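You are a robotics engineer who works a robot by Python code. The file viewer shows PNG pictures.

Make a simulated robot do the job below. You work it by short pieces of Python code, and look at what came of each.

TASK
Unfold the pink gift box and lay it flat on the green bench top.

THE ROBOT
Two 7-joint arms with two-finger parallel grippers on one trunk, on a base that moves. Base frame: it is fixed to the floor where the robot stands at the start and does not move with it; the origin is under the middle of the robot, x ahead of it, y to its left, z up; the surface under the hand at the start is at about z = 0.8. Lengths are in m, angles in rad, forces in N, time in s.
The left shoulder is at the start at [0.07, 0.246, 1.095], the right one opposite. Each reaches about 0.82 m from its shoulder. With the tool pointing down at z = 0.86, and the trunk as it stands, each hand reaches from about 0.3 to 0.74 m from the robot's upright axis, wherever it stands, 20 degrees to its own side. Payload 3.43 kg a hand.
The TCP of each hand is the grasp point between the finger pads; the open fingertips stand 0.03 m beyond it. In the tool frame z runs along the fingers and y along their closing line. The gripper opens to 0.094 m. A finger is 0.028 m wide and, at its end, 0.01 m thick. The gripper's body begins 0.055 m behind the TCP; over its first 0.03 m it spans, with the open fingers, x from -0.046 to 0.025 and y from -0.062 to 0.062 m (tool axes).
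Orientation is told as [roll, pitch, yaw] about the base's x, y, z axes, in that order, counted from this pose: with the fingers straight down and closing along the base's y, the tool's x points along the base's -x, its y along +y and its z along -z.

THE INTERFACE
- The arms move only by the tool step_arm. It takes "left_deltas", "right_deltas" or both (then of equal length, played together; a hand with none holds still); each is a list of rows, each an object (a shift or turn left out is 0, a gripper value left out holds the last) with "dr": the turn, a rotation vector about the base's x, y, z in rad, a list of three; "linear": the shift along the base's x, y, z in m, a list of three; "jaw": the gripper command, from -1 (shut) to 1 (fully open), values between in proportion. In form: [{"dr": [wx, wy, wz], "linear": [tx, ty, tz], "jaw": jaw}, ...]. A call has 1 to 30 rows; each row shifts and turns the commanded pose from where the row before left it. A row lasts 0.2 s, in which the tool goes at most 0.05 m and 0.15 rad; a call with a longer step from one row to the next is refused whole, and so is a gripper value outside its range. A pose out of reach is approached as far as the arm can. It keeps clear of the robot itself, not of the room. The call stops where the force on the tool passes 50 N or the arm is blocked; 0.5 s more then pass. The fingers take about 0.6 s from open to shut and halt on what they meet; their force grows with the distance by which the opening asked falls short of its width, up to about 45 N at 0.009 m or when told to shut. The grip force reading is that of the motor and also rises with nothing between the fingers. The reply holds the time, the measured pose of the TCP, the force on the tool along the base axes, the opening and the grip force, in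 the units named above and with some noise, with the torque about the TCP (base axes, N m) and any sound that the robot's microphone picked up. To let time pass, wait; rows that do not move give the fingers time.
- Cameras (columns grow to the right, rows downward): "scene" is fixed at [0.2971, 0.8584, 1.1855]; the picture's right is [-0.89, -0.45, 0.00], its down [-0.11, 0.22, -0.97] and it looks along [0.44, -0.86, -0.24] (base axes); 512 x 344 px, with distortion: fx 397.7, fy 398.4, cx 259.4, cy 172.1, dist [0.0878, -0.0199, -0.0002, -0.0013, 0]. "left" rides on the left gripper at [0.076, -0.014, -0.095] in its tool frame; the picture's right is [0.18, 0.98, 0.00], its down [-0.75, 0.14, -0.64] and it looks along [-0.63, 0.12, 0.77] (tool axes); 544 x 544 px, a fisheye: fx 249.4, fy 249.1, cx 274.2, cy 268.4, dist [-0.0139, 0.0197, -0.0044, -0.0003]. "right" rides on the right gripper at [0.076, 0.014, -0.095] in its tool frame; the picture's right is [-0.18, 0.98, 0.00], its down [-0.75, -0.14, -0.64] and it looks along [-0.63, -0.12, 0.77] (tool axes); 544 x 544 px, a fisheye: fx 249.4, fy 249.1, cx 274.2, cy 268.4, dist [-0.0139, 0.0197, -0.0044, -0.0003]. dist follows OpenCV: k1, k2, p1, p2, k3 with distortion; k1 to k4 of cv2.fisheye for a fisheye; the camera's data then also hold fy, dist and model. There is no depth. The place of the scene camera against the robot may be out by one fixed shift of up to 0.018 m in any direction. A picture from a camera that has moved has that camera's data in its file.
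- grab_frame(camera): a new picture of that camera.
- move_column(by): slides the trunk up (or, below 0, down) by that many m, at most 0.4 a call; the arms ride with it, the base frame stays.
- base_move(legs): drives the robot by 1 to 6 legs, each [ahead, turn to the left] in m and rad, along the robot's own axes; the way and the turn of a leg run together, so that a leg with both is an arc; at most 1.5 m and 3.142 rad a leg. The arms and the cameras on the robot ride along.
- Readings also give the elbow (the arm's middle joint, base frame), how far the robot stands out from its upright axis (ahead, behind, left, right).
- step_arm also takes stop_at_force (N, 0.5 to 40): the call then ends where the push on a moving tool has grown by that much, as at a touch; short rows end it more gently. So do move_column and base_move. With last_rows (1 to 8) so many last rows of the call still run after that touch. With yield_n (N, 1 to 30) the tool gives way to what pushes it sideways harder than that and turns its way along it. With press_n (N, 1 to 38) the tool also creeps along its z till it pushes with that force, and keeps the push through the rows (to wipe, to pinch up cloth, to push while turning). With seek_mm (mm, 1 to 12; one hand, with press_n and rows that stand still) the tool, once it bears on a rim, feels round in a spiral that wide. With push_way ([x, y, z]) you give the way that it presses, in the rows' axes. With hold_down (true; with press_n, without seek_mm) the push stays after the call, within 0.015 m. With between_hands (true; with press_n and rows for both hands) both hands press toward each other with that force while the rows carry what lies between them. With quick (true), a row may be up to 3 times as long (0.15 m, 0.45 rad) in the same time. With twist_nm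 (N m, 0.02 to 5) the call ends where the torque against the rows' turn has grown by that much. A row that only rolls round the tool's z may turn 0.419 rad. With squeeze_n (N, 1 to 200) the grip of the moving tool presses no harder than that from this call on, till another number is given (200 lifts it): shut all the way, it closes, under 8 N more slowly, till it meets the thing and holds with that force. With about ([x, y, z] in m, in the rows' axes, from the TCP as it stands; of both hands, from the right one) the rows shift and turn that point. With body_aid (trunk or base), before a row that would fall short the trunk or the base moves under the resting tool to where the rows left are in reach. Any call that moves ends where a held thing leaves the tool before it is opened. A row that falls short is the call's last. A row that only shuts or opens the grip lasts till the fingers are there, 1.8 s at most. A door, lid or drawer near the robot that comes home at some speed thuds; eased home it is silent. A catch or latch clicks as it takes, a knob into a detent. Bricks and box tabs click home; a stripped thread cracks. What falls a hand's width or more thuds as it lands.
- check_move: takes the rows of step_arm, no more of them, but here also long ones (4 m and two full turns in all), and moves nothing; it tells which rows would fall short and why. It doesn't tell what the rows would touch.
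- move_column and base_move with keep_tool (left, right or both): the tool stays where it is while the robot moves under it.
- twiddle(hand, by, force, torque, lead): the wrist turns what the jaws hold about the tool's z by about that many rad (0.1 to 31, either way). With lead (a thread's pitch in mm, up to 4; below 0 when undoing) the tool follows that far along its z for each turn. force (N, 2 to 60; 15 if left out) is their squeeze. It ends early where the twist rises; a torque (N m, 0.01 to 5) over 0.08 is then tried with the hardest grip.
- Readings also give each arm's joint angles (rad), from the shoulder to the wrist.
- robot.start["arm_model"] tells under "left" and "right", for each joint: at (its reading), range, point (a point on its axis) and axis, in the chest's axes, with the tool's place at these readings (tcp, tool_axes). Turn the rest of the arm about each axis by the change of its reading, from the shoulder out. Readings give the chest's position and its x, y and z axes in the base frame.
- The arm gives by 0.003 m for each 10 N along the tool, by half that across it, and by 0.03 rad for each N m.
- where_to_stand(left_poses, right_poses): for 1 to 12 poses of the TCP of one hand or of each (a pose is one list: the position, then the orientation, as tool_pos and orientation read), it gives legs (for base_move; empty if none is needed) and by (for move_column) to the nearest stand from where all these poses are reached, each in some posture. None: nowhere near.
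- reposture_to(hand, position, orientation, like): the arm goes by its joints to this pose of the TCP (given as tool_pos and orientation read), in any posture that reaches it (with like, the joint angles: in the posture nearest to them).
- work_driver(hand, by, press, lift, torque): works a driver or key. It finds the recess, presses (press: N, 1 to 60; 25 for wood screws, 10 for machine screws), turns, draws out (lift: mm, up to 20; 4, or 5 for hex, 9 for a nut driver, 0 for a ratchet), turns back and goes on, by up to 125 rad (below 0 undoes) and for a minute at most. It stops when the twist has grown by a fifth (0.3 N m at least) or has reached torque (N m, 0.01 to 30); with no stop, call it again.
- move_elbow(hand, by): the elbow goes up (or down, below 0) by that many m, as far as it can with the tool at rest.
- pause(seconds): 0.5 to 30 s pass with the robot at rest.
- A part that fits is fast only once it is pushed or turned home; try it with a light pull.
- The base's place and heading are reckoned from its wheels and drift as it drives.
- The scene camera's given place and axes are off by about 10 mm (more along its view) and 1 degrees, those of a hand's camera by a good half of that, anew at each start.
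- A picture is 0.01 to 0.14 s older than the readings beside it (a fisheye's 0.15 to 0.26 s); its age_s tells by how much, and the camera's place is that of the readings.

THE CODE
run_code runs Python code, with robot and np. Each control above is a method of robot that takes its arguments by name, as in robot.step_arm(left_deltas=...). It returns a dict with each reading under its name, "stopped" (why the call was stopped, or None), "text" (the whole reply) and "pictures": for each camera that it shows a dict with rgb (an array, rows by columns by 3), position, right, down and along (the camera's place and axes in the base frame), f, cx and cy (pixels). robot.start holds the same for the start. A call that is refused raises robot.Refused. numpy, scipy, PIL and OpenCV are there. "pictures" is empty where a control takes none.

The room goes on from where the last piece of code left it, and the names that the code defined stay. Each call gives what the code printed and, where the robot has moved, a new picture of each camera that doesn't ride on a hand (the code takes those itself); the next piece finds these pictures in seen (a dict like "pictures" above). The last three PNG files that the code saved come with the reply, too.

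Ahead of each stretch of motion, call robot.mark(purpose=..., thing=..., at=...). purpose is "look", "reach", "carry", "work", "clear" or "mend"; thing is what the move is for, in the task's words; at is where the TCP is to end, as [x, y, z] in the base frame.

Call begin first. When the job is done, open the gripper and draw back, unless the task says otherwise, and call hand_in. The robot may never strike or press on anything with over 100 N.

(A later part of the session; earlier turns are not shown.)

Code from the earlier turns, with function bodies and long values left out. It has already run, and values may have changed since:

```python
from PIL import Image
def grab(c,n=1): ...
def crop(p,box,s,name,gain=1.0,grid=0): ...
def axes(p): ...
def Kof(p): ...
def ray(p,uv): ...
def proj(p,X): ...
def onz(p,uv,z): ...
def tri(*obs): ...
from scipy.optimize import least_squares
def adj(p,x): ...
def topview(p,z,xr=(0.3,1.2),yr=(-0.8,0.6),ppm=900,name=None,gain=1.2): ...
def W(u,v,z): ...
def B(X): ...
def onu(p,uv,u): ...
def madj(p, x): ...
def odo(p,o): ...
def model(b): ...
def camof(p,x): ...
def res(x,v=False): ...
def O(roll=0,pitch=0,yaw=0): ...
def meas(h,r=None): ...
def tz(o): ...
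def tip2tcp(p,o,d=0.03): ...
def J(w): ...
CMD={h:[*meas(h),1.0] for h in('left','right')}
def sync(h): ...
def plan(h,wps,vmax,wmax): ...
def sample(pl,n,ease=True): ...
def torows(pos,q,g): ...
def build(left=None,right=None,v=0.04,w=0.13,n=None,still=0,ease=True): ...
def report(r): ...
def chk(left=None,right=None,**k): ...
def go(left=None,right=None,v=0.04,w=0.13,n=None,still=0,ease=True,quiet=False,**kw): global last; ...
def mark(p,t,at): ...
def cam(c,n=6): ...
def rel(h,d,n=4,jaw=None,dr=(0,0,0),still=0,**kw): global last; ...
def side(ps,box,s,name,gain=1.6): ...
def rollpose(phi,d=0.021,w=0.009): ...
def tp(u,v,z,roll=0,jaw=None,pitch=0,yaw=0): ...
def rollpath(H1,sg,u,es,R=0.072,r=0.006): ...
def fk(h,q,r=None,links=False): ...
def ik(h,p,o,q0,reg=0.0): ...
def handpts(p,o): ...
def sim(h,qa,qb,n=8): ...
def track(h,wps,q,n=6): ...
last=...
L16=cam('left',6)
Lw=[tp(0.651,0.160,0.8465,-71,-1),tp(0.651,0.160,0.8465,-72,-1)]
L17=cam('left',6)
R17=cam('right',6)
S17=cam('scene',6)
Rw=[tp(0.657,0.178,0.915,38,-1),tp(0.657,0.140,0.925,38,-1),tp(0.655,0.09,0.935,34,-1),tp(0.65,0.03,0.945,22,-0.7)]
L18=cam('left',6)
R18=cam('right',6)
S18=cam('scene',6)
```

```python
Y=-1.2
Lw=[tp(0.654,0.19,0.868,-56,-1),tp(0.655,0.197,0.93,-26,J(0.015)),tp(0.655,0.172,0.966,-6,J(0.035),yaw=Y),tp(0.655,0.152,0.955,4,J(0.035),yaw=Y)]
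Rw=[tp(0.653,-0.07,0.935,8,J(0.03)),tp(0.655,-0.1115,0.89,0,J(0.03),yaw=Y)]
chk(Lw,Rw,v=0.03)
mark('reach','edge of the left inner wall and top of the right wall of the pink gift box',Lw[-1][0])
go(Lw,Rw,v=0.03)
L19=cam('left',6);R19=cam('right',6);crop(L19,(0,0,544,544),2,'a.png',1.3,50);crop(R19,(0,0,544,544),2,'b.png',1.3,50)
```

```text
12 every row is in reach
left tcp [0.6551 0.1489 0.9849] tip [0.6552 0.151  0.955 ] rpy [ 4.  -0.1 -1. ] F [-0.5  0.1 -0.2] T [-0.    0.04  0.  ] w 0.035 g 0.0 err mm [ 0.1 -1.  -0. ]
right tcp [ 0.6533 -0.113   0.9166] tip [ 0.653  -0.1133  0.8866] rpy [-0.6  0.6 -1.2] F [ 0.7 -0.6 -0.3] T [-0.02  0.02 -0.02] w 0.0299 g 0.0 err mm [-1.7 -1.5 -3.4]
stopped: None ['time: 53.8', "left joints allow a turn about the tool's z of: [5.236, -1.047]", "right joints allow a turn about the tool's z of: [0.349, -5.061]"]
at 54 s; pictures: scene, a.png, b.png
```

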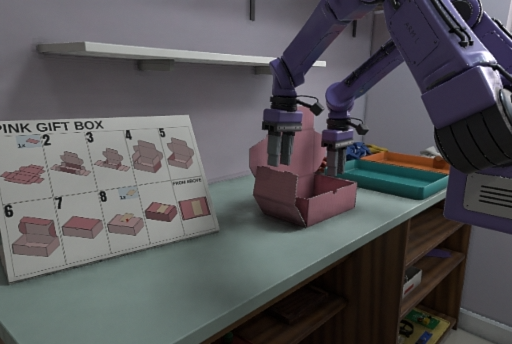

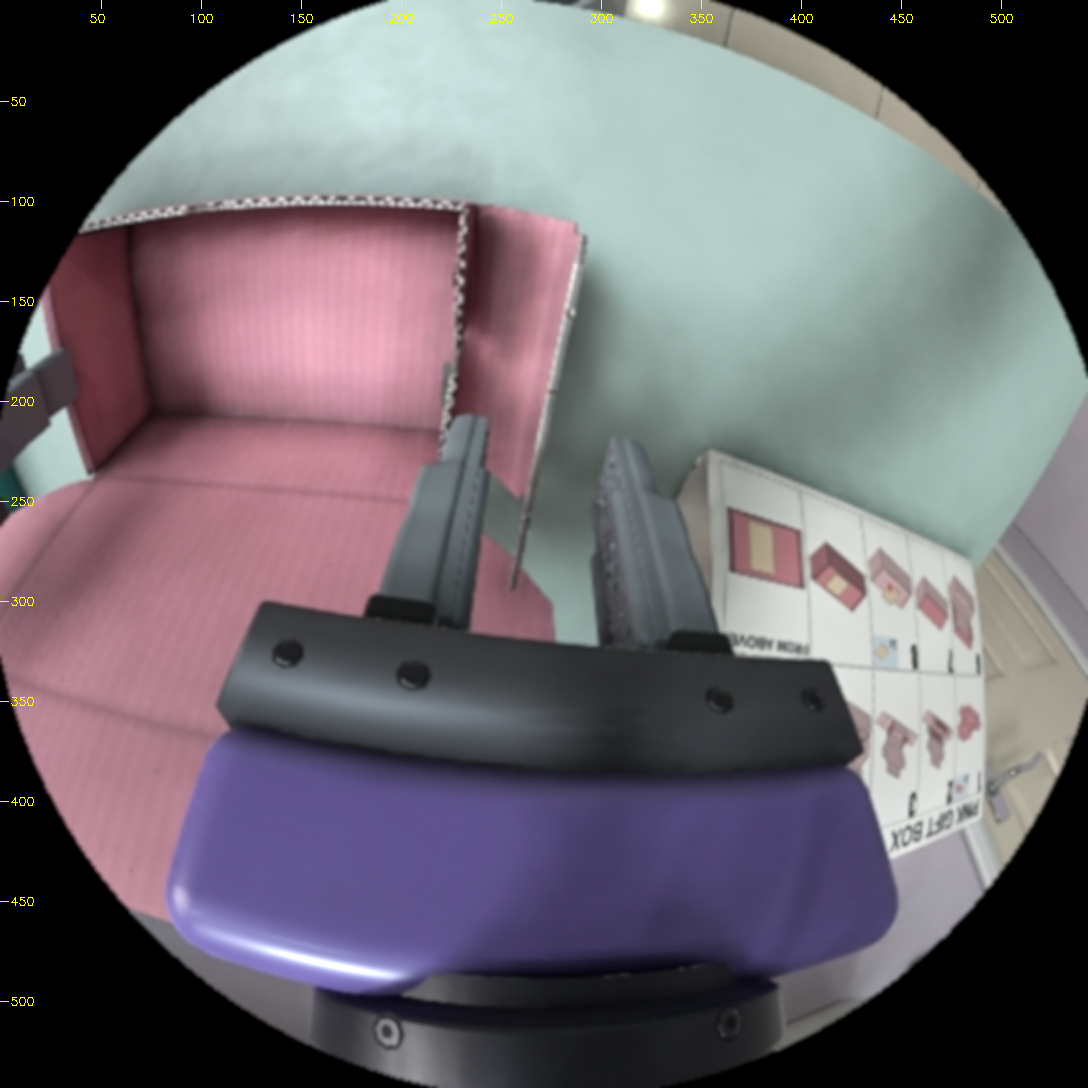

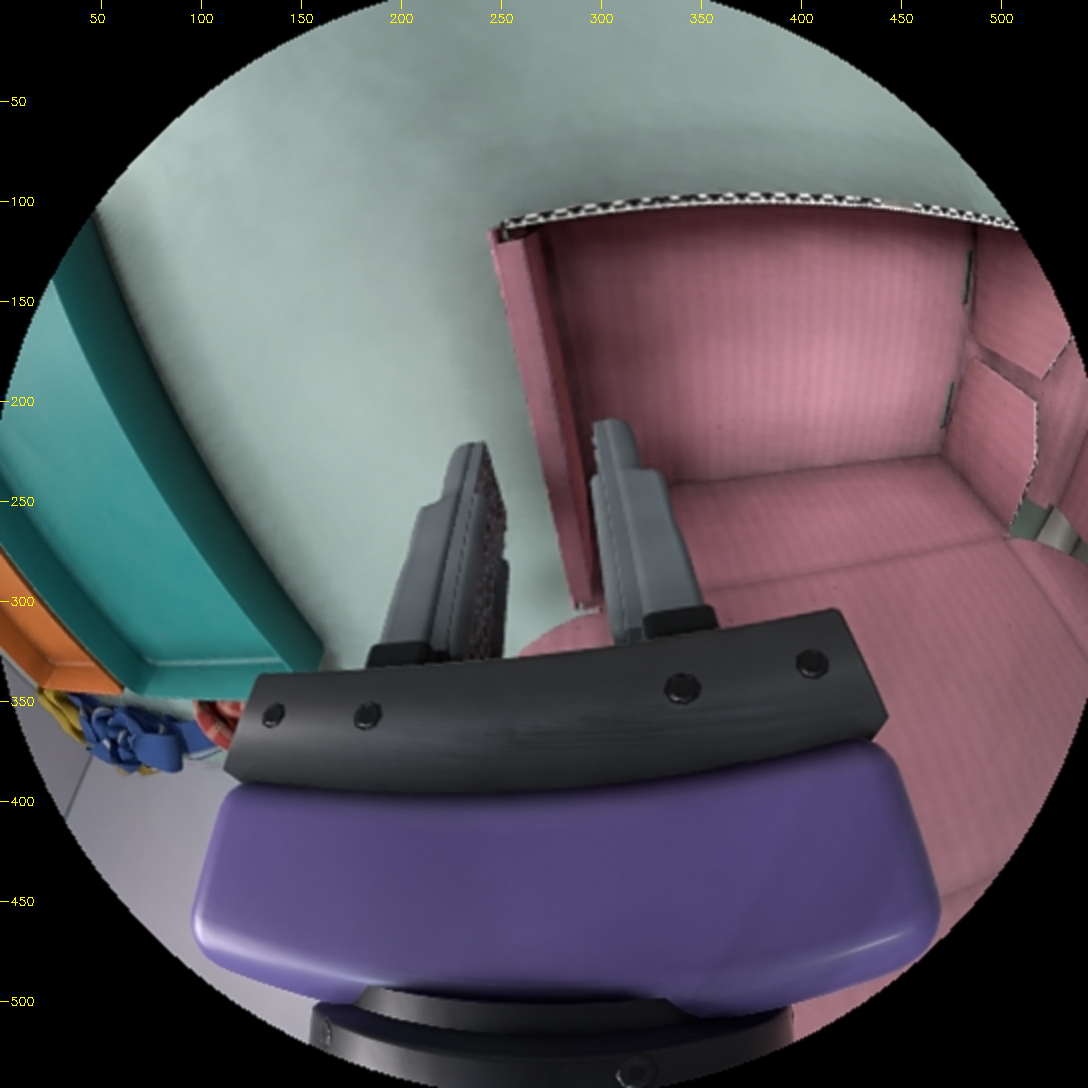

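```python
print(last['left_joint angles'],last['right_joint angles'],B(last['left_elbow']),B(last['right_elbow']))
for uv in [(244.5,114.5),(262,119),(287,304),(297,300)]: print('R',B(onz(R19,uv,0.875)))
for uv in [(292,118),(256.5,295)]: print('L',B(onz(L19,uv,0.9394)))
for uv in [(235,101.5)]: print('L ear',B(onz(L19,uv,0.875)))
chk(None,[tp(0.657,-0.111,0.858,0,yaw=Y),tp(0.657,-0.135,0.855,22,yaw=Y),tp(0.657,-0.14,0.855,45,yaw=Y),tp(0.657,-0.14,0.85,72,yaw=Y)])
chk([tp(0.655,0.152,0.922,4,yaw=Y),tp(0.655,0.19,0.91,-57,yaw=Y),tp(0.655,0.23,0.89,-80,yaw=Y)],None)
```

```text
[2.599, -0.056, 0.323, 1.604, 0.113, -1.215, 0.733] [2.524, -0.194, 0.162, 1.663, 0.337, -0.995, 0.489] [0.3739 0.2419 1.3282] [ 0.3914 -0.1656  1.3076]
R [ 0.5837 -0.1148  0.875 ]
R [ 0.5884 -0.1063  0.875 ]
R [ 0.7304 -0.1187  0.875 ]
R [ 0.7272 -0.1098  0.875 ]
L [0.5912 0.153  0.9394]
L [0.7277 0.151  0.9394]
L ear [0.5893 0.1176 0.875 ]
12 every row is in reach
14 every row is in reach
at 54 s; pictures: scene
```

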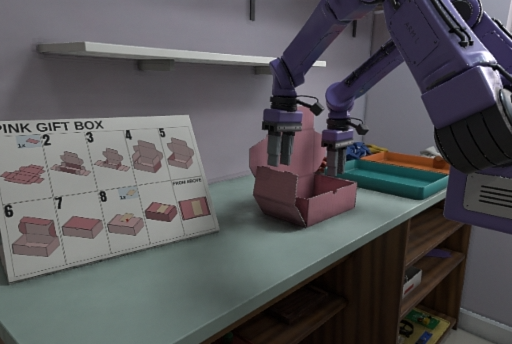

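```python
L19=cam('left',16);S19=cam('scene',24)
a=crop(L19,(260,95,305,160),12,'/tmp/t.jpg',1.3,10);b=crop(R18,(340,95,385,160),12,'/tmp/t.jpg',1.3,10);c=crop(R17,(155,125,200,190),12,'/tmp/t.jpg',1.3,10)
Image.fromarray(np.hstack([a,b,c])).save('a.png')
a=crop(L18,(235,115,280,180),12,'/tmp/t.jpg',2.3,10);b=crop(L17,(225,115,270,180),12,'/tmp/t.jpg',2.3,10);c=crop(L16,(225,115,270,180),12,'/tmp/t.jpg',2.3,10)
Image.fromarray(np.hstack([a,b,c])).save('b.png')
crop(S19,(245,160,315,232),14,'c.png',2.2,10)
```

```text
at 54 s; pictures: a.png, b.png, c.png
```

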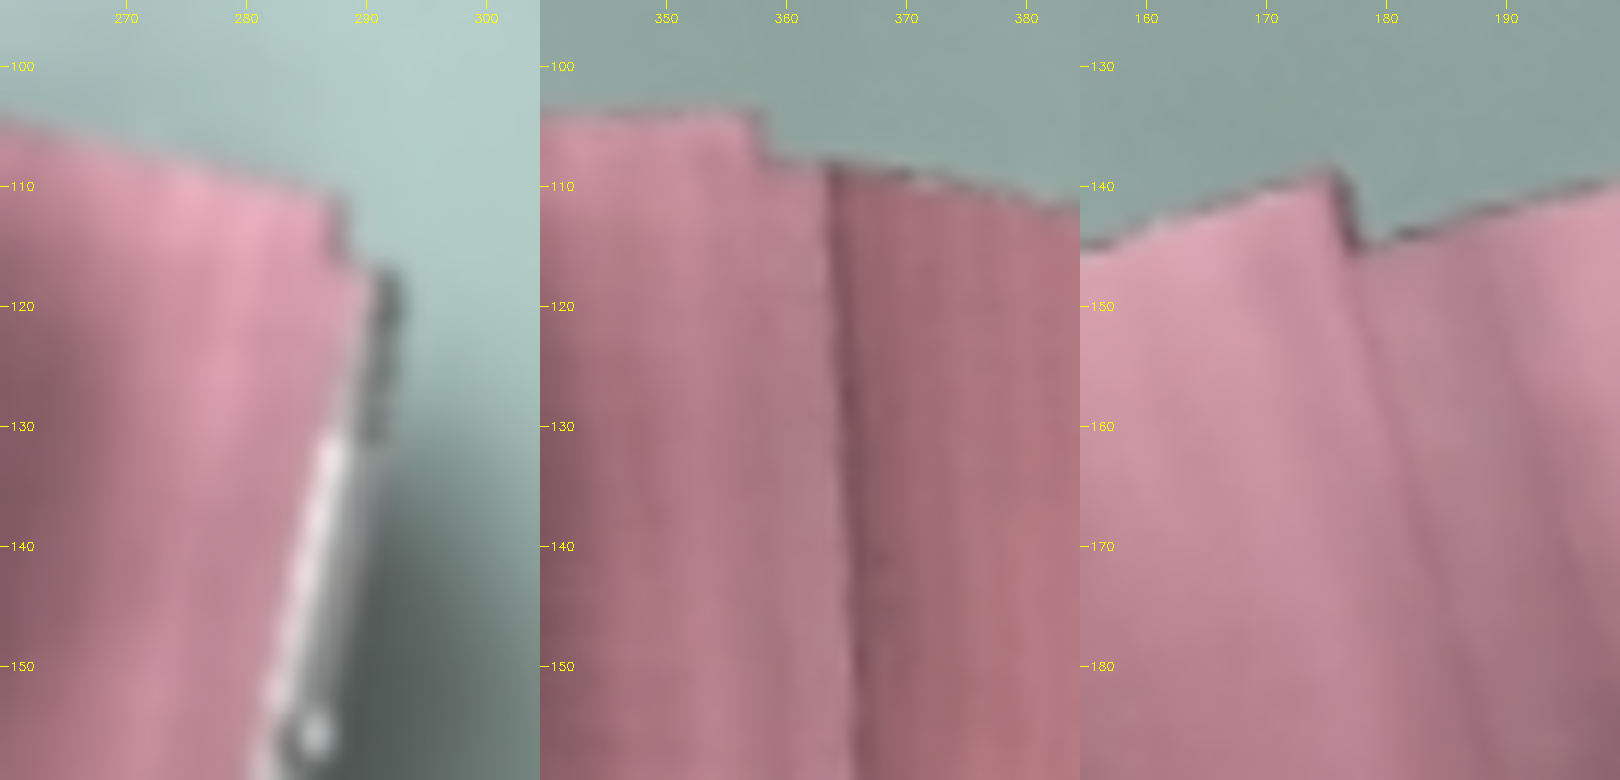

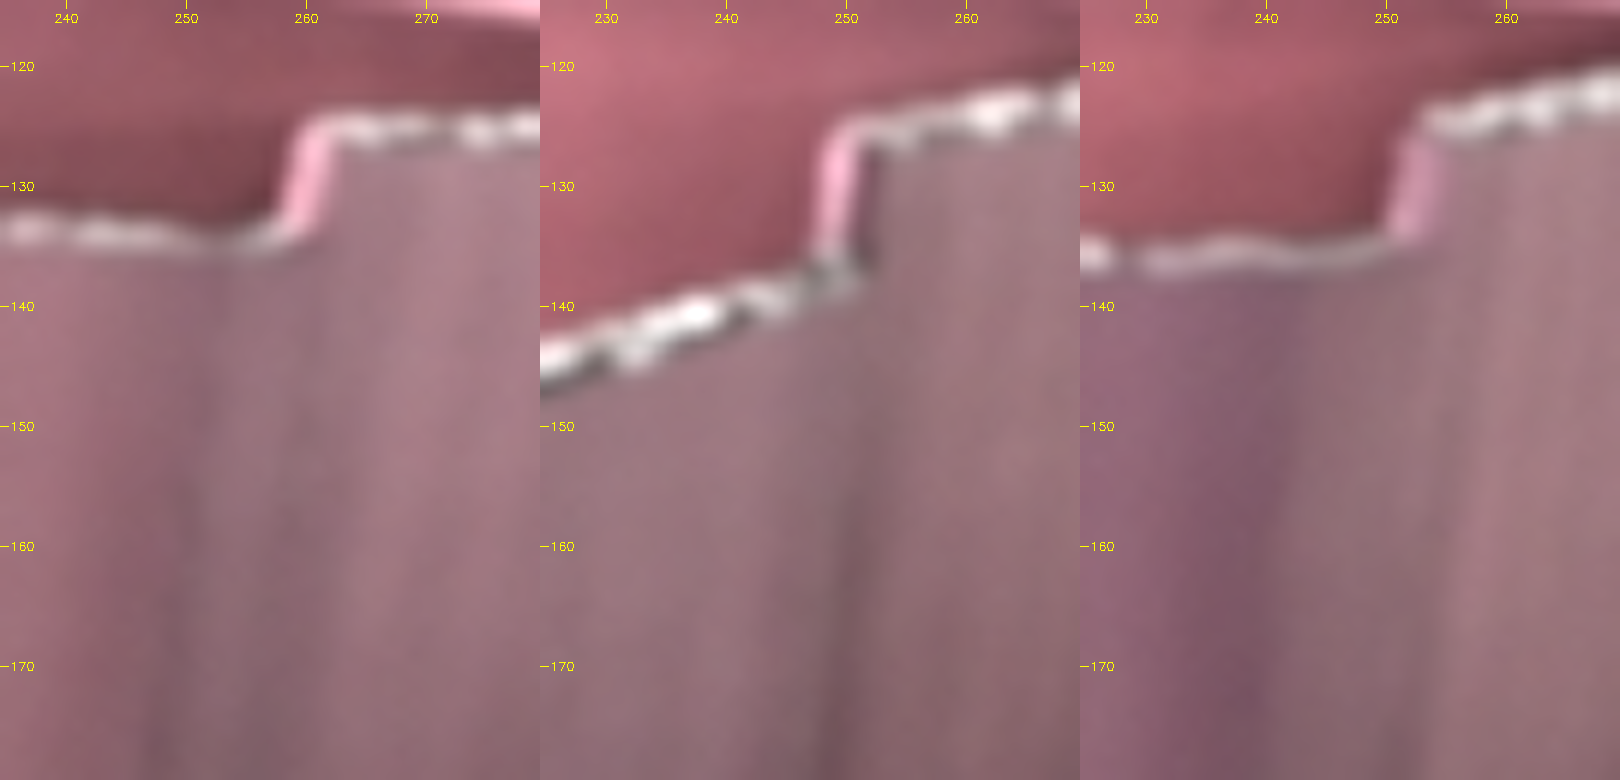

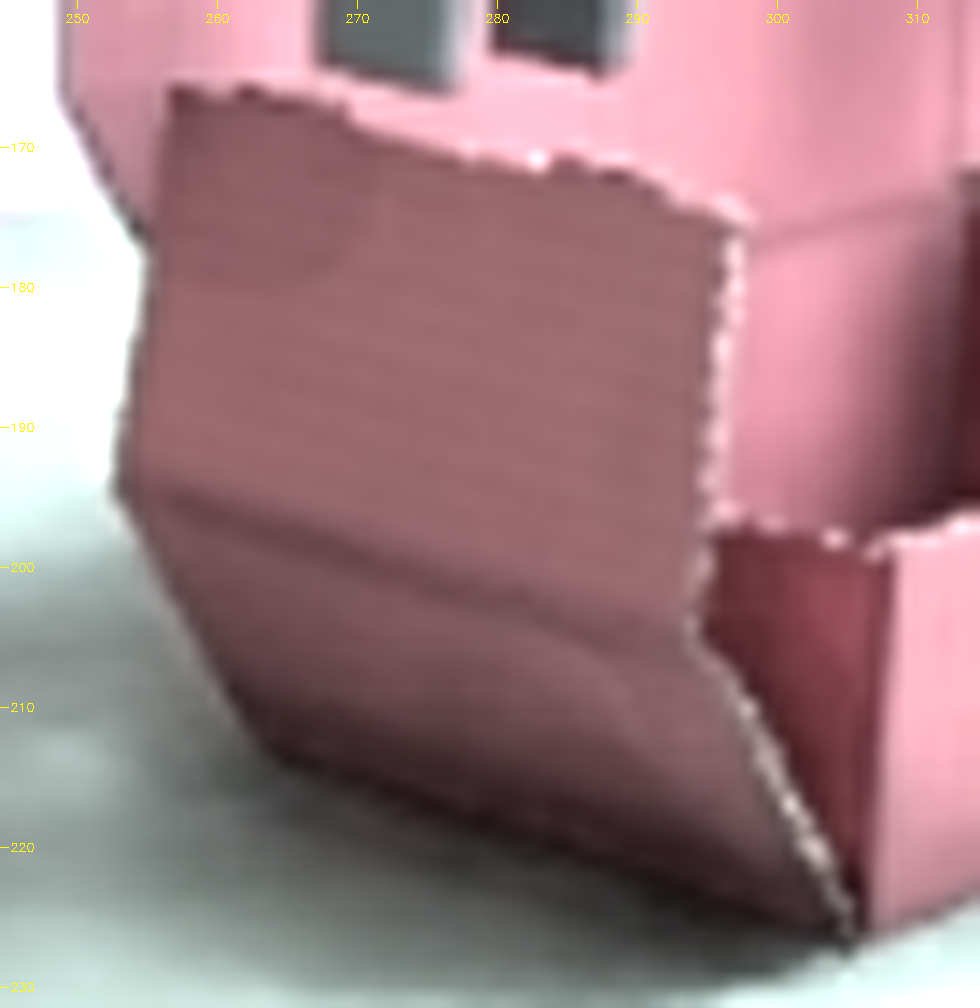

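```python
sync('left');sync('right')
Y=-1.4
Lw=[tp(0.656,0.1535,0.9245,6,J(0.02),yaw=Y)]
Rw=[tp(0.656,-0.1123,0.857,0,J(0.022),yaw=Y)]
mark('reach','edge of the left inner wall and top of the right wall of the pink gift box',Lw[-1][0])
go(Lw,Rw,v=0.015,quiet=True)
last=robot.step_arm(left_deltas=[{'jaw':J(0.0055)}],right_deltas=[{'jaw':-1}],squeeze_n=200);CMD['left'][2]=J(0.0055);CMD['right'][2]=-1;report(last)
L20=cam('left',6);R20=cam('right',6);crop(L20,(170,80,370,330),4,'a.png',1.3,10);crop(R20,(170,80,370,330),4,'b.png',1.3,10)
```

```text
left tcp [0.6559 0.1516 0.9543] tip [0.6558 0.1547 0.9245] rpy [ 6.   0.3 -1.6] F [ 0.2 -0.3  0.8] T [ 0.01 -0.01  0.03] w 0.0052 g 0.0 err mm [-0.   1.3 -0. ]
right tcp [ 0.6547 -0.1123  0.8892] tip [ 0.6546 -0.1123  0.8592] rpy [-0.1  0.2 -1.3] F [ 0.5 -0.5  0.8] T [ 0.05  0.05 -0.03] w 0.0085 g 44.8 err mm [-1.3  0.   2.2]
stopped: None ['time: 56.2', "left joints allow a turn about the tool's z of: [5.236, -0.873]", "right joints allow a turn about the tool's z of: [0.349, -4.538]"]
at 56 s; pictures: scene, a.png, b.png
```

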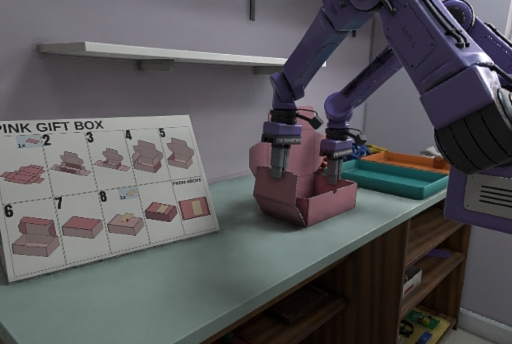

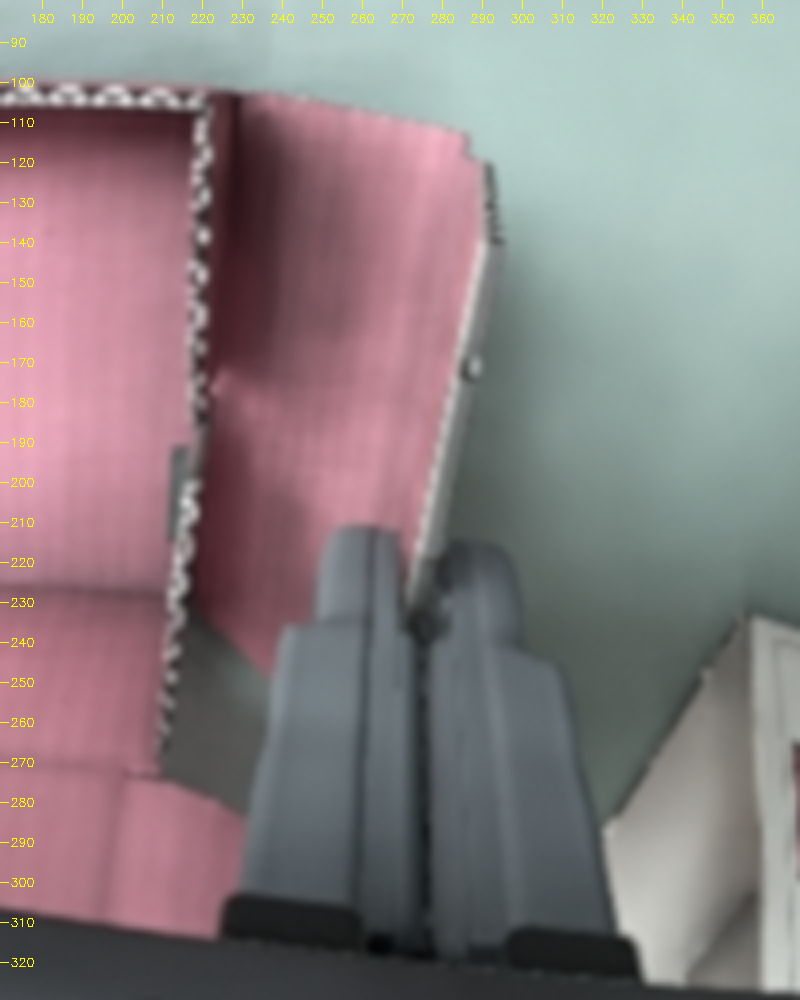

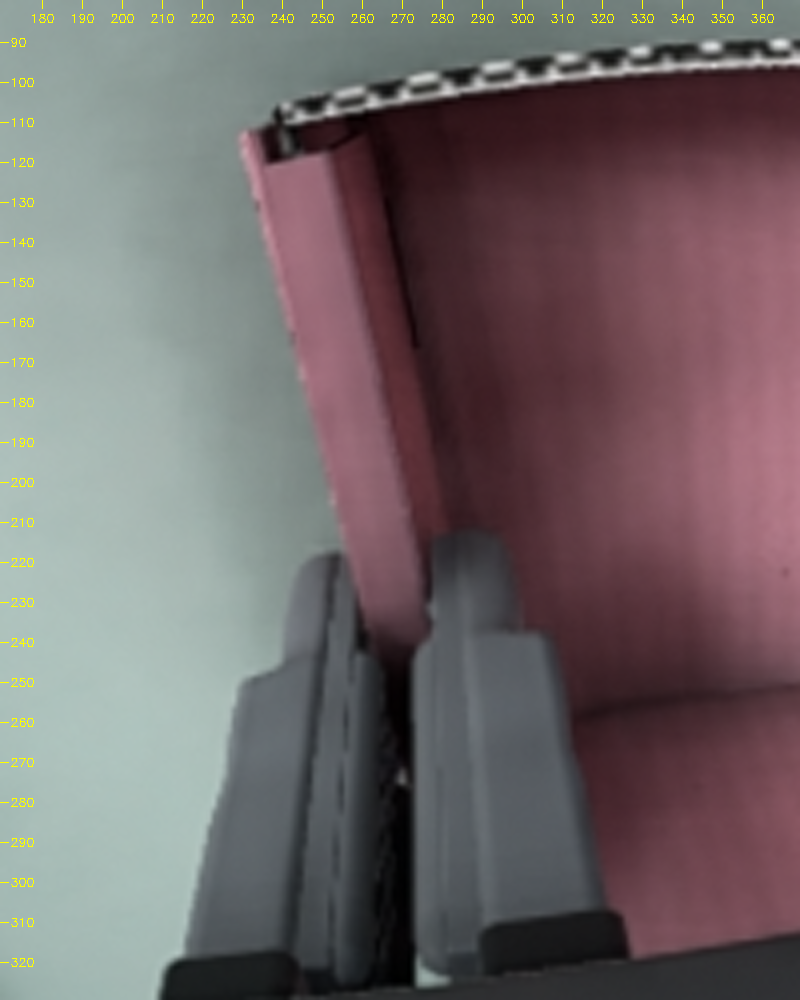

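```python
def wallpose(Hb,sg,al,ga,roll,u,beta=0,Pv=None,depth=0.0155,jaw=None,yaw=0,off=0):
    """tip pose for a hand on the inner wall's edge; angles from the floor's normal, outward positive; beta tilts the box about Pv"""
    a,g=np.radians(al),np.radians(ga);m=(a+g)/2
    d=lambda t:np.array([sg*np.sin(t),np.cos(t)])
    T=np.array(Hb)+0.0755*d(a)+0.006*d(m)+(0.072-depth)*d(g)+off*d(g+np.pi/2)
    if beta:
        b=np.radians(beta)*sg;Rm=np.array([[np.cos(b),-np.sin(b)],[np.sin(b),np.cos(b)]]);T=np.array(Pv)+Rm@(T-np.array(Pv))
    return tp(u,T[0],T[1],-sg*roll,jaw,yaw=yaw)
Hb=(0.1165,0.8005)
print(wallpose(Hb,1,34,-7,-6,0.656)[0]-CMD['left'][0])
Lw=[wallpose(Hb,1,a,g,ro,0.656,yaw=Y,depth=0.016) for a,g,ro in[(30,5,9),(25,20,27),(20,35,43),(16,48,56),(14,60,68)]]
mark('work','bend the left wall fold of the pink gift box past straight',Lw[-1][0])
go(Lw,None,v=0.015,w=0.11,still=2)
L21=cam('left',6);R21=cam('right',6);S21=cam('scene',6);crop(L21,(0,0,544,544),2,'a.png',1.3,50);crop(R21,(344,40,544,340),4,'b.png',1.3,10);crop(S21,(230,130,380,240),8,'c.png',1.7,10)
```

```text
[ 0.0001 -0.0003  0.0005]
left tcp [0.6573 0.2199 0.9192] tip [0.6568 0.1922 0.9078] rpy [-67.7  -0.3  -1.2] F [-1.8  5.2  2.9] T [ 0.27  0.08 -0.02] w 0.0115 g 24.5 err mm [0.6 5.2 1.4]
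right tcp [ 0.6562 -0.1127  0.8898] tip [ 0.6562 -0.1129  0.8598] rpy [-0.4  0.1 -1.4] F [-0.4 -3.9  1.4] T [-0.18 -0.04 -0.07] w 0.0085 g 44.9 err mm [ 0.2 -0.4  2.8]
stopped: None ['time: 59.5', "left joints allow a turn about the tool's z of: [3.316, -3.316]"]
at 60 s; pictures: scene, a.png, b.png, c.png
```

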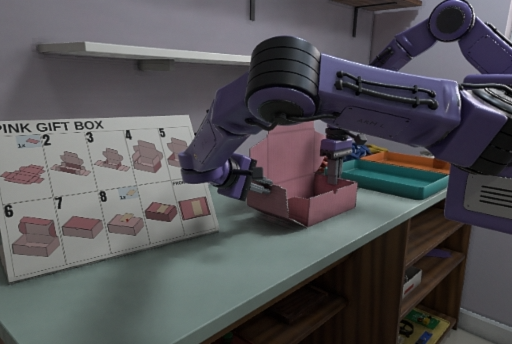

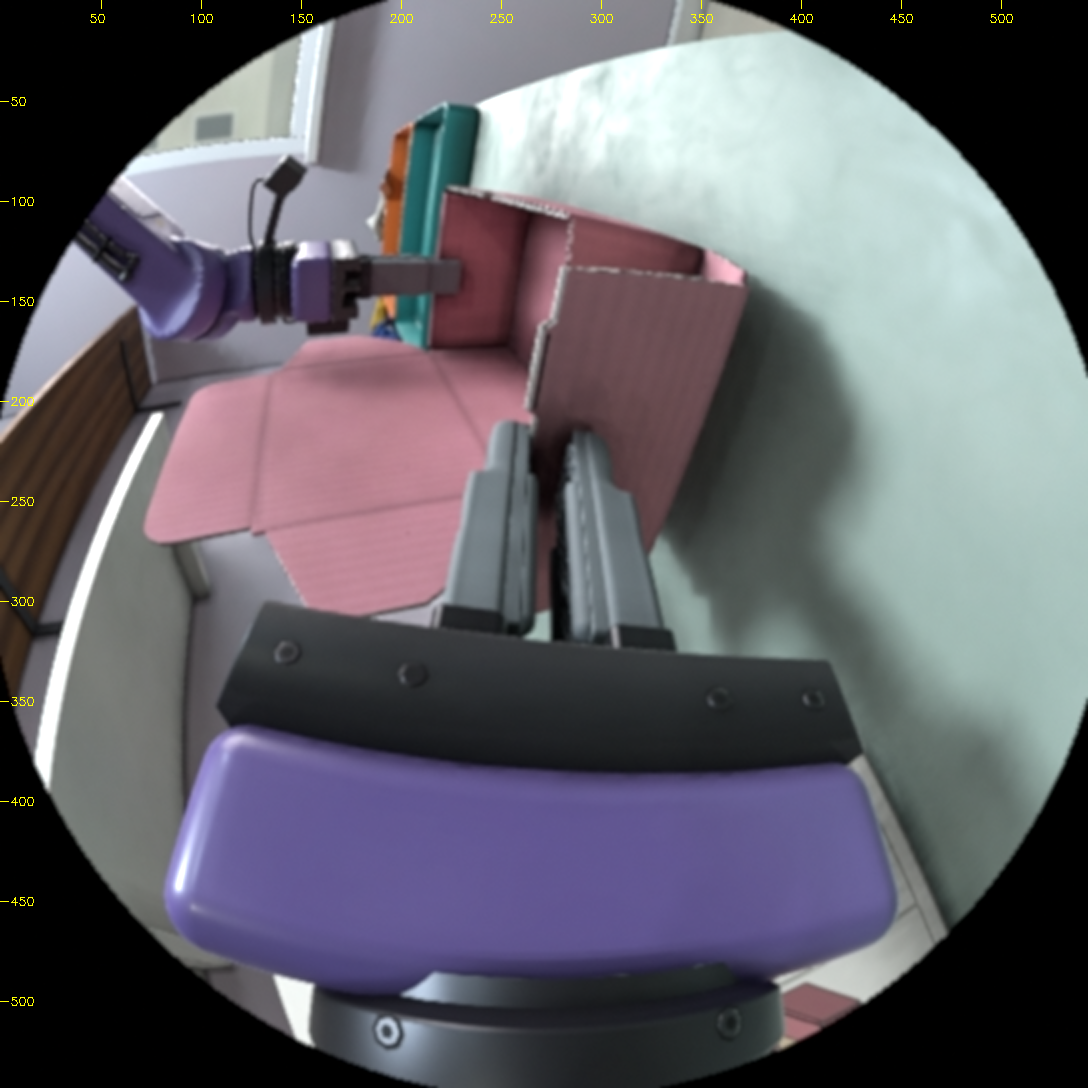

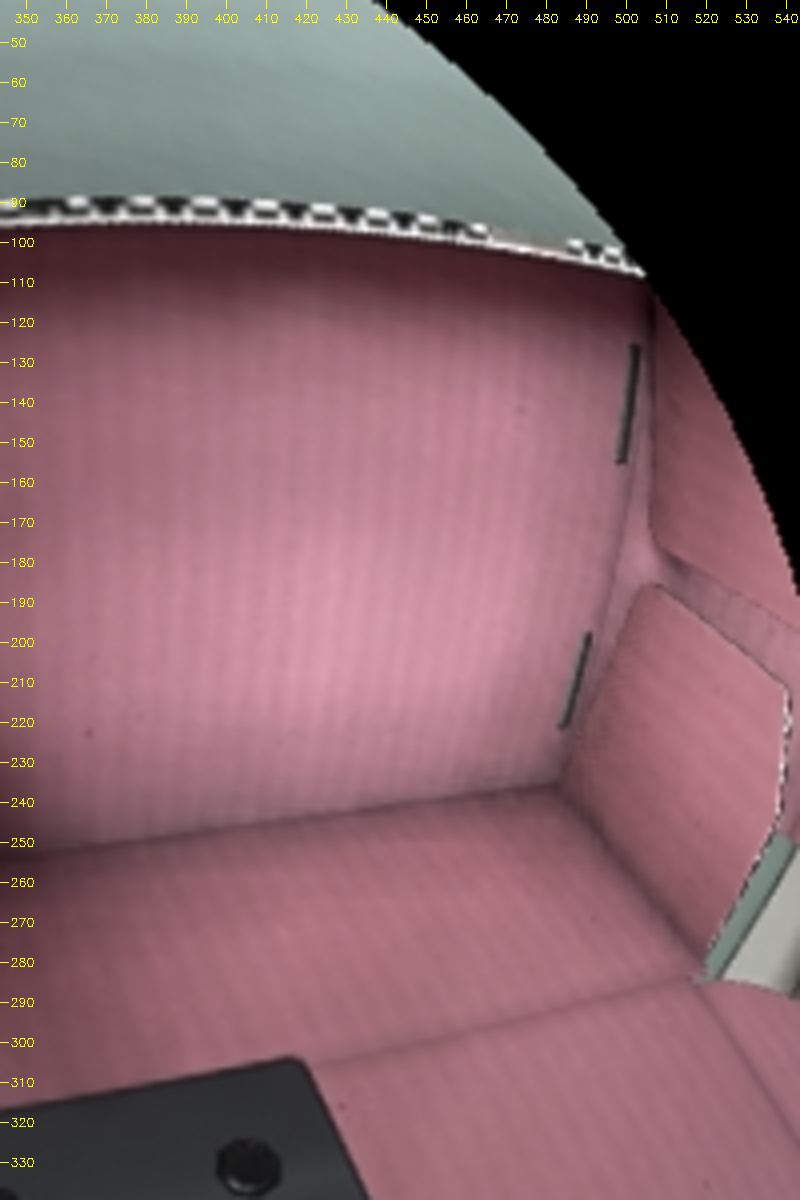

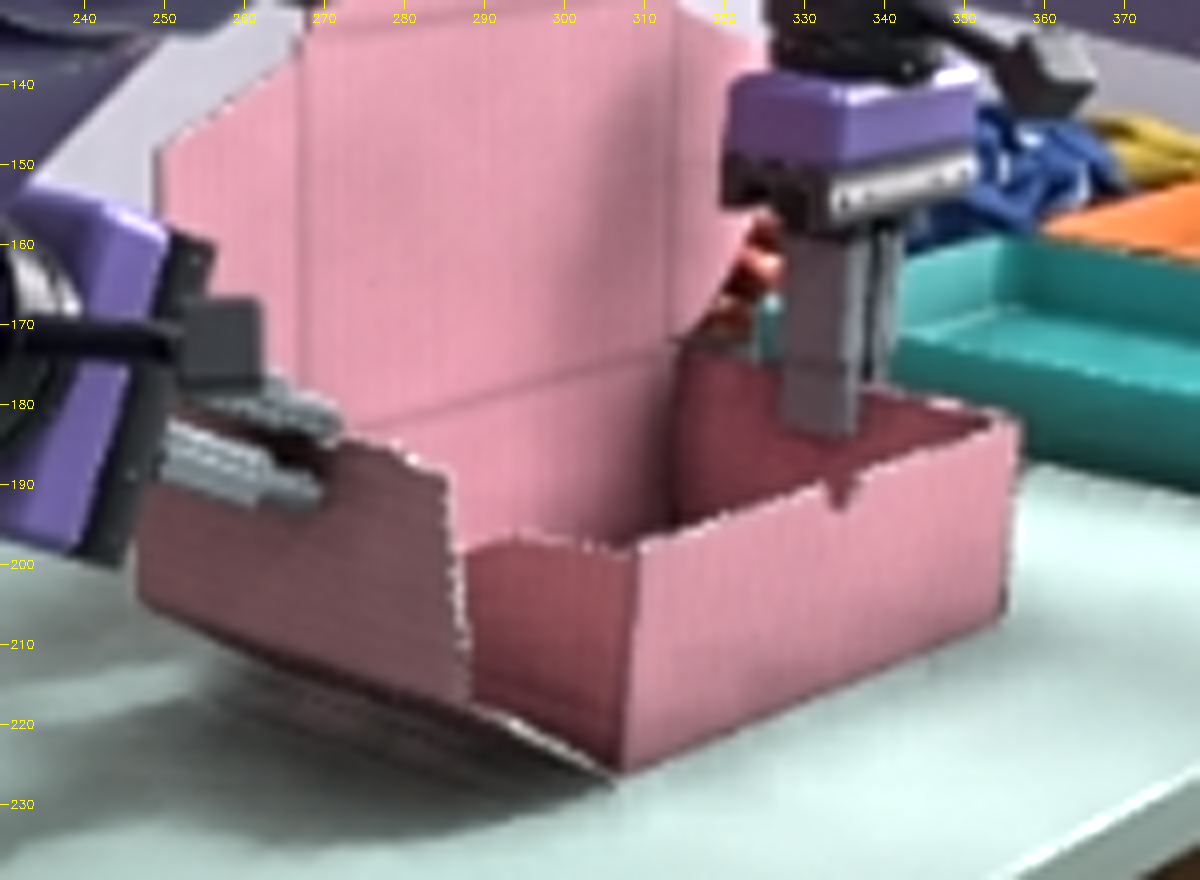

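```python
def onplane(p,uv,n,d0):
    d=B(ray(p,uv));o=B(p['position']);n=np.array(n,float);return o+d*(d0-o@n)/(d@n)
for k,o in {'free corner':[(L21,(282,133.5)),(S21,(285,189.3))],'fold':[(L21,(372.5,142.5)),(S21,(288,217.5))]}.items():
    X,e=tri(*o);print(k,B(X),e)
# overlay of the model
def chain(Hb,sg,al,ga,ri=None):
    a,g=np.radians(al),np.radians(ga);m=(a+g)/2 if ri is None else np.radians(ri)
    d=lambda t:np.array([sg*np.sin(t),np.cos(t)])
    p1=np.array(Hb)+0.0755*d(a);p2=p1+0.006*d(m);return np.array(Hb),p1,p2,p2+0.072*d(g)
def fitchain(obs,Hb,sg,x0,u0,u1):
    def f(x):
        c=chain(Hb,sg,*x);r=[]
        for p,i,uv in obs: r+=list(proj(p,W(u0 if i<2 else u1,*c[i]))-uv)
        return r
    s=least_squares(f,x0);return s.x,np.round(s.fun,1)
print(fitchain([(L21,3,(282,133.5)),(L21,2,(372.5,142.5)),(S21,3,(285,189.3)),(S21,2,(288,217.5))],(0.118,0.8005),1,[60,10],0.590,0.595))
print(proj(S21,W(0.59,0.118,0.80)))
```

```text
free corner [0.5999 0.1921 0.9119] [array([5.3, 1.8]), array([ 0.5, -1. ])]
fold [0.5977 0.1782 0.8384] [array([2.3, 2.5]), array([ 0.8, -0.6])]
(array([56.2298, 12.2906]), array([ 2.5, -6.6,  0.2, -1.1,  0.3, -2.5,  0.3, -3.3]))
[305.556  226.3663]
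at 60 s; pictures: none, as the robot has not moved
```

```python
Hb=(0.117,0.8005)
Lw=[tp(0.656,0.192,0.909,-55,J(0.013),yaw=Y),tp(0.656,0.186,0.910,-32,J(0.013),yaw=Y),wallpose(Hb,1,43,3,3,0.656,depth=0.0165,jaw=J(0.012),yaw=Y)]
print(Lw[-1][0])
mark('mend','take the edge of the left inner wall of the pink gift box again',Lw[-1][0])
go(Lw,None,v=0.015,w=0.13,still=1)
L22=cam('left',10);S22=cam('scene',10);crop(L22,(170,80,370,330),4,'a.png',1.3,10);crop(S22,(230,130,380,240),8,'c.png',1.7,10)
```

```text
[0.656  0.1753 0.9466]
left tcp [0.656  0.1754 0.9461] tip [0.656  0.174  0.9161] rpy [-2.8 -0.1 -1.6] F [0.4 1.3 1.2] T [-0.01 -0.02  0.02] w 0.0125 g 0.1 err mm [-0.   0.1 -0.5]
right tcp [ 0.6561 -0.1122  0.8892] tip [ 0.656  -0.1122  0.8592] rpy [ 0.   0.1 -1.3] F [ 0.6  1.  -0.9] T [ 0.07 -0.05 -0.01] w 0.0085 g 45.7 err mm [0.1 0.1 2.2]
stopped: None ['time: 62.2', "left joints allow a turn about the tool's z of: [5.061, -1.745]"]
at 62 s; pictures: scene, a.png, c.png
```

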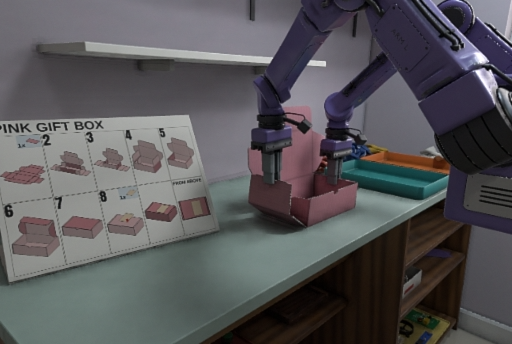

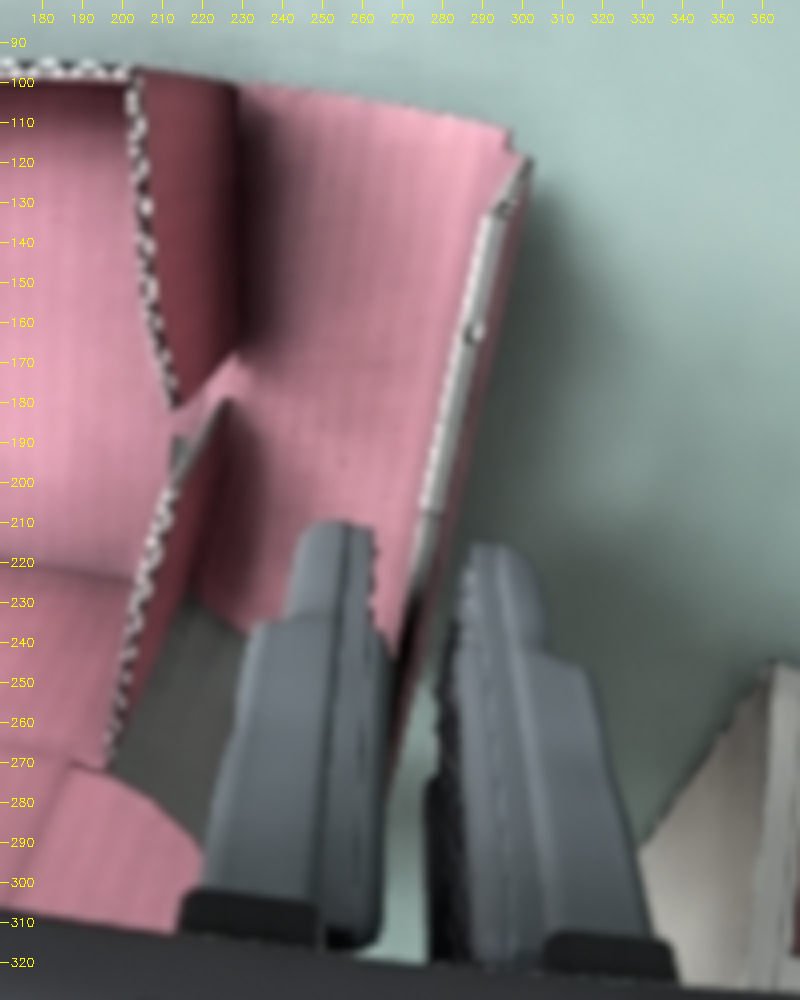

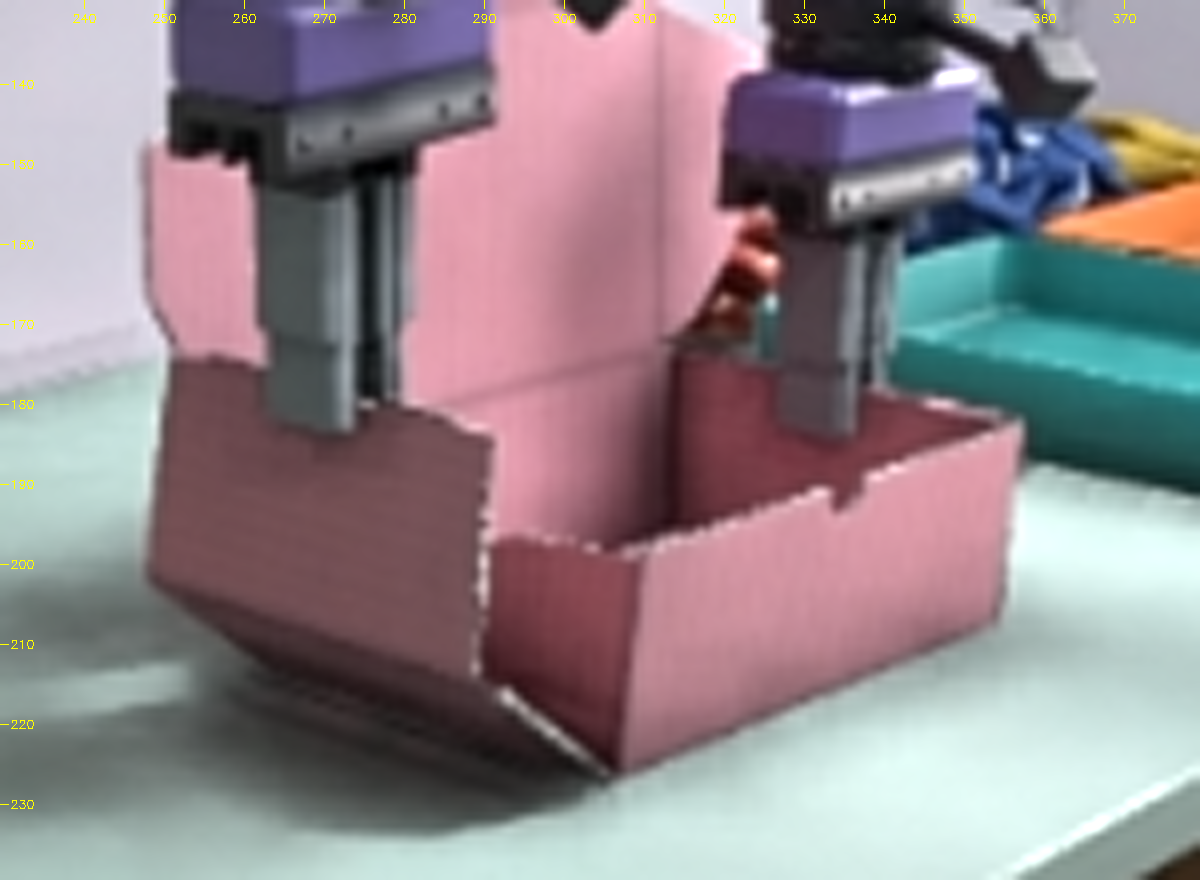

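```python
S22=cam('scene',24)
crop(S22,(275,175,315,232),16,'c.png',1.9,5)
for k,o in {'free corner':[(L22,(293,132.5)),(S22,(291,184.3))],'fold':[(L22,(301.5,119)),(S22,(289,214.5))],'outer top':[(L22,(297,112)),(S22,(292,215.5))]}.items():
    X,e=tri(*o);print(k,B(X),e)
print('free edge',onplane(L22,(293,132.5),(1,0,0),0.595),'fold',B(onz(L22,(301.5,119),0.853)),'ot',B(onz(L22,(297,112),0.85)))
for z in(0.92,0.925,0.93): print(z,B(onz(L22,(293,132.5),z)),B(onz(L22,(288,163),z)),B(onz(L22,(277,207),z+0.003)))
print('ref L20',B(onz(L20,(293,140),0.9394)),B(onz(L20,(287.5,171),0.9394)))
```

```text
free corner [0.5974 0.1744 0.9185] [array([0.3, 0.6]), array([0.2, 0. ])]
fold [0.5951 0.1819 0.8462] [array([-0.2, -0.5]), array([-0.2, -0. ])]
outer top [0.5901 0.1774 0.8439] [array([-0.5, -1. ]), array([-0.4, -0.1])]
free edge [0.595  0.1735 0.9337] fold [0.5949 0.1816 0.853 ] ot [0.5904 0.1776 0.85  ]
0.92 [0.5969 0.1742 0.92  ] [0.6129 0.1746 0.92  ] [0.6369 0.173  0.923 ]
0.925 [0.5962 0.1739 0.925 ] [0.6115 0.1743 0.925 ] [0.6345 0.1728 0.928 ]
0.93 [0.5955 0.1737 0.93  ] [0.6102 0.174  0.93  ] [0.6321 0.1726 0.933 ]
ref L20 [0.5978 0.1524 0.9394] [0.6128 0.1526 0.9394]
at 62 s; pictures: c.png
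```

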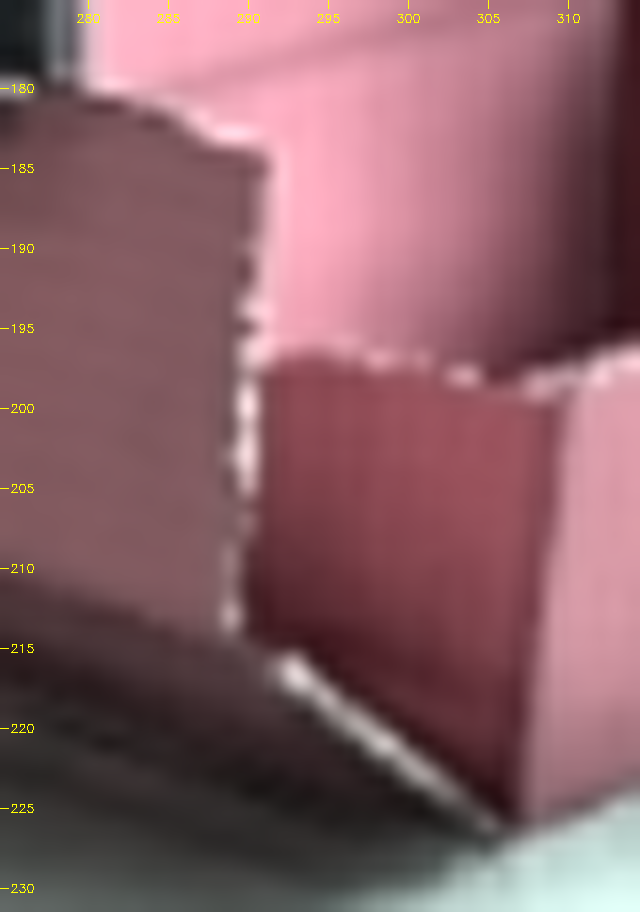

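```python
Lw=[tp(0.656,0.1755,0.9045,4,J(0.011),yaw=Y)]
mark('mend','take the edge of the left inner wall of the pink gift box again',Lw[-1][0])
go(Lw,None,v=0.008,quiet=True)
last=robot.step_arm(left_deltas=[{'jaw':-1}]);CMD['left'][2]=-1;report(last)
L23=cam('left',10);S23=cam('scene',16);crop(L23,(170,80,370,330),4,'a.png',1.3,10);crop(S23,(245,160,315,232),13,'c.png',1.9,5)
```

```text
left tcp [0.6556 0.1762 0.9342] tip [0.6556 0.1784 0.9043] rpy [ 4.1 -0.1 -1.5] F [0.1 2.4 1.2] T [ 0.14 -0.05  0.03] w 0.0017 g 45.2 err mm [-0.4  2.8 -0.2]
right tcp [ 0.656  -0.1121  0.8892] tip [ 0.6559 -0.1121  0.8592] rpy [-0.1  0.1 -1.4] F [ 0.2 -1.4 -0.7] T [-0.07 -0.02 -0.05] w 0.0085 g 45.1 err mm [-0.   0.2  2.2]
stopped: None ['time: 63.9', "left joints allow a turn about the tool's z of: [5.061, -1.222]"]
at 64 s; pictures: scene, a.png, c.png
```

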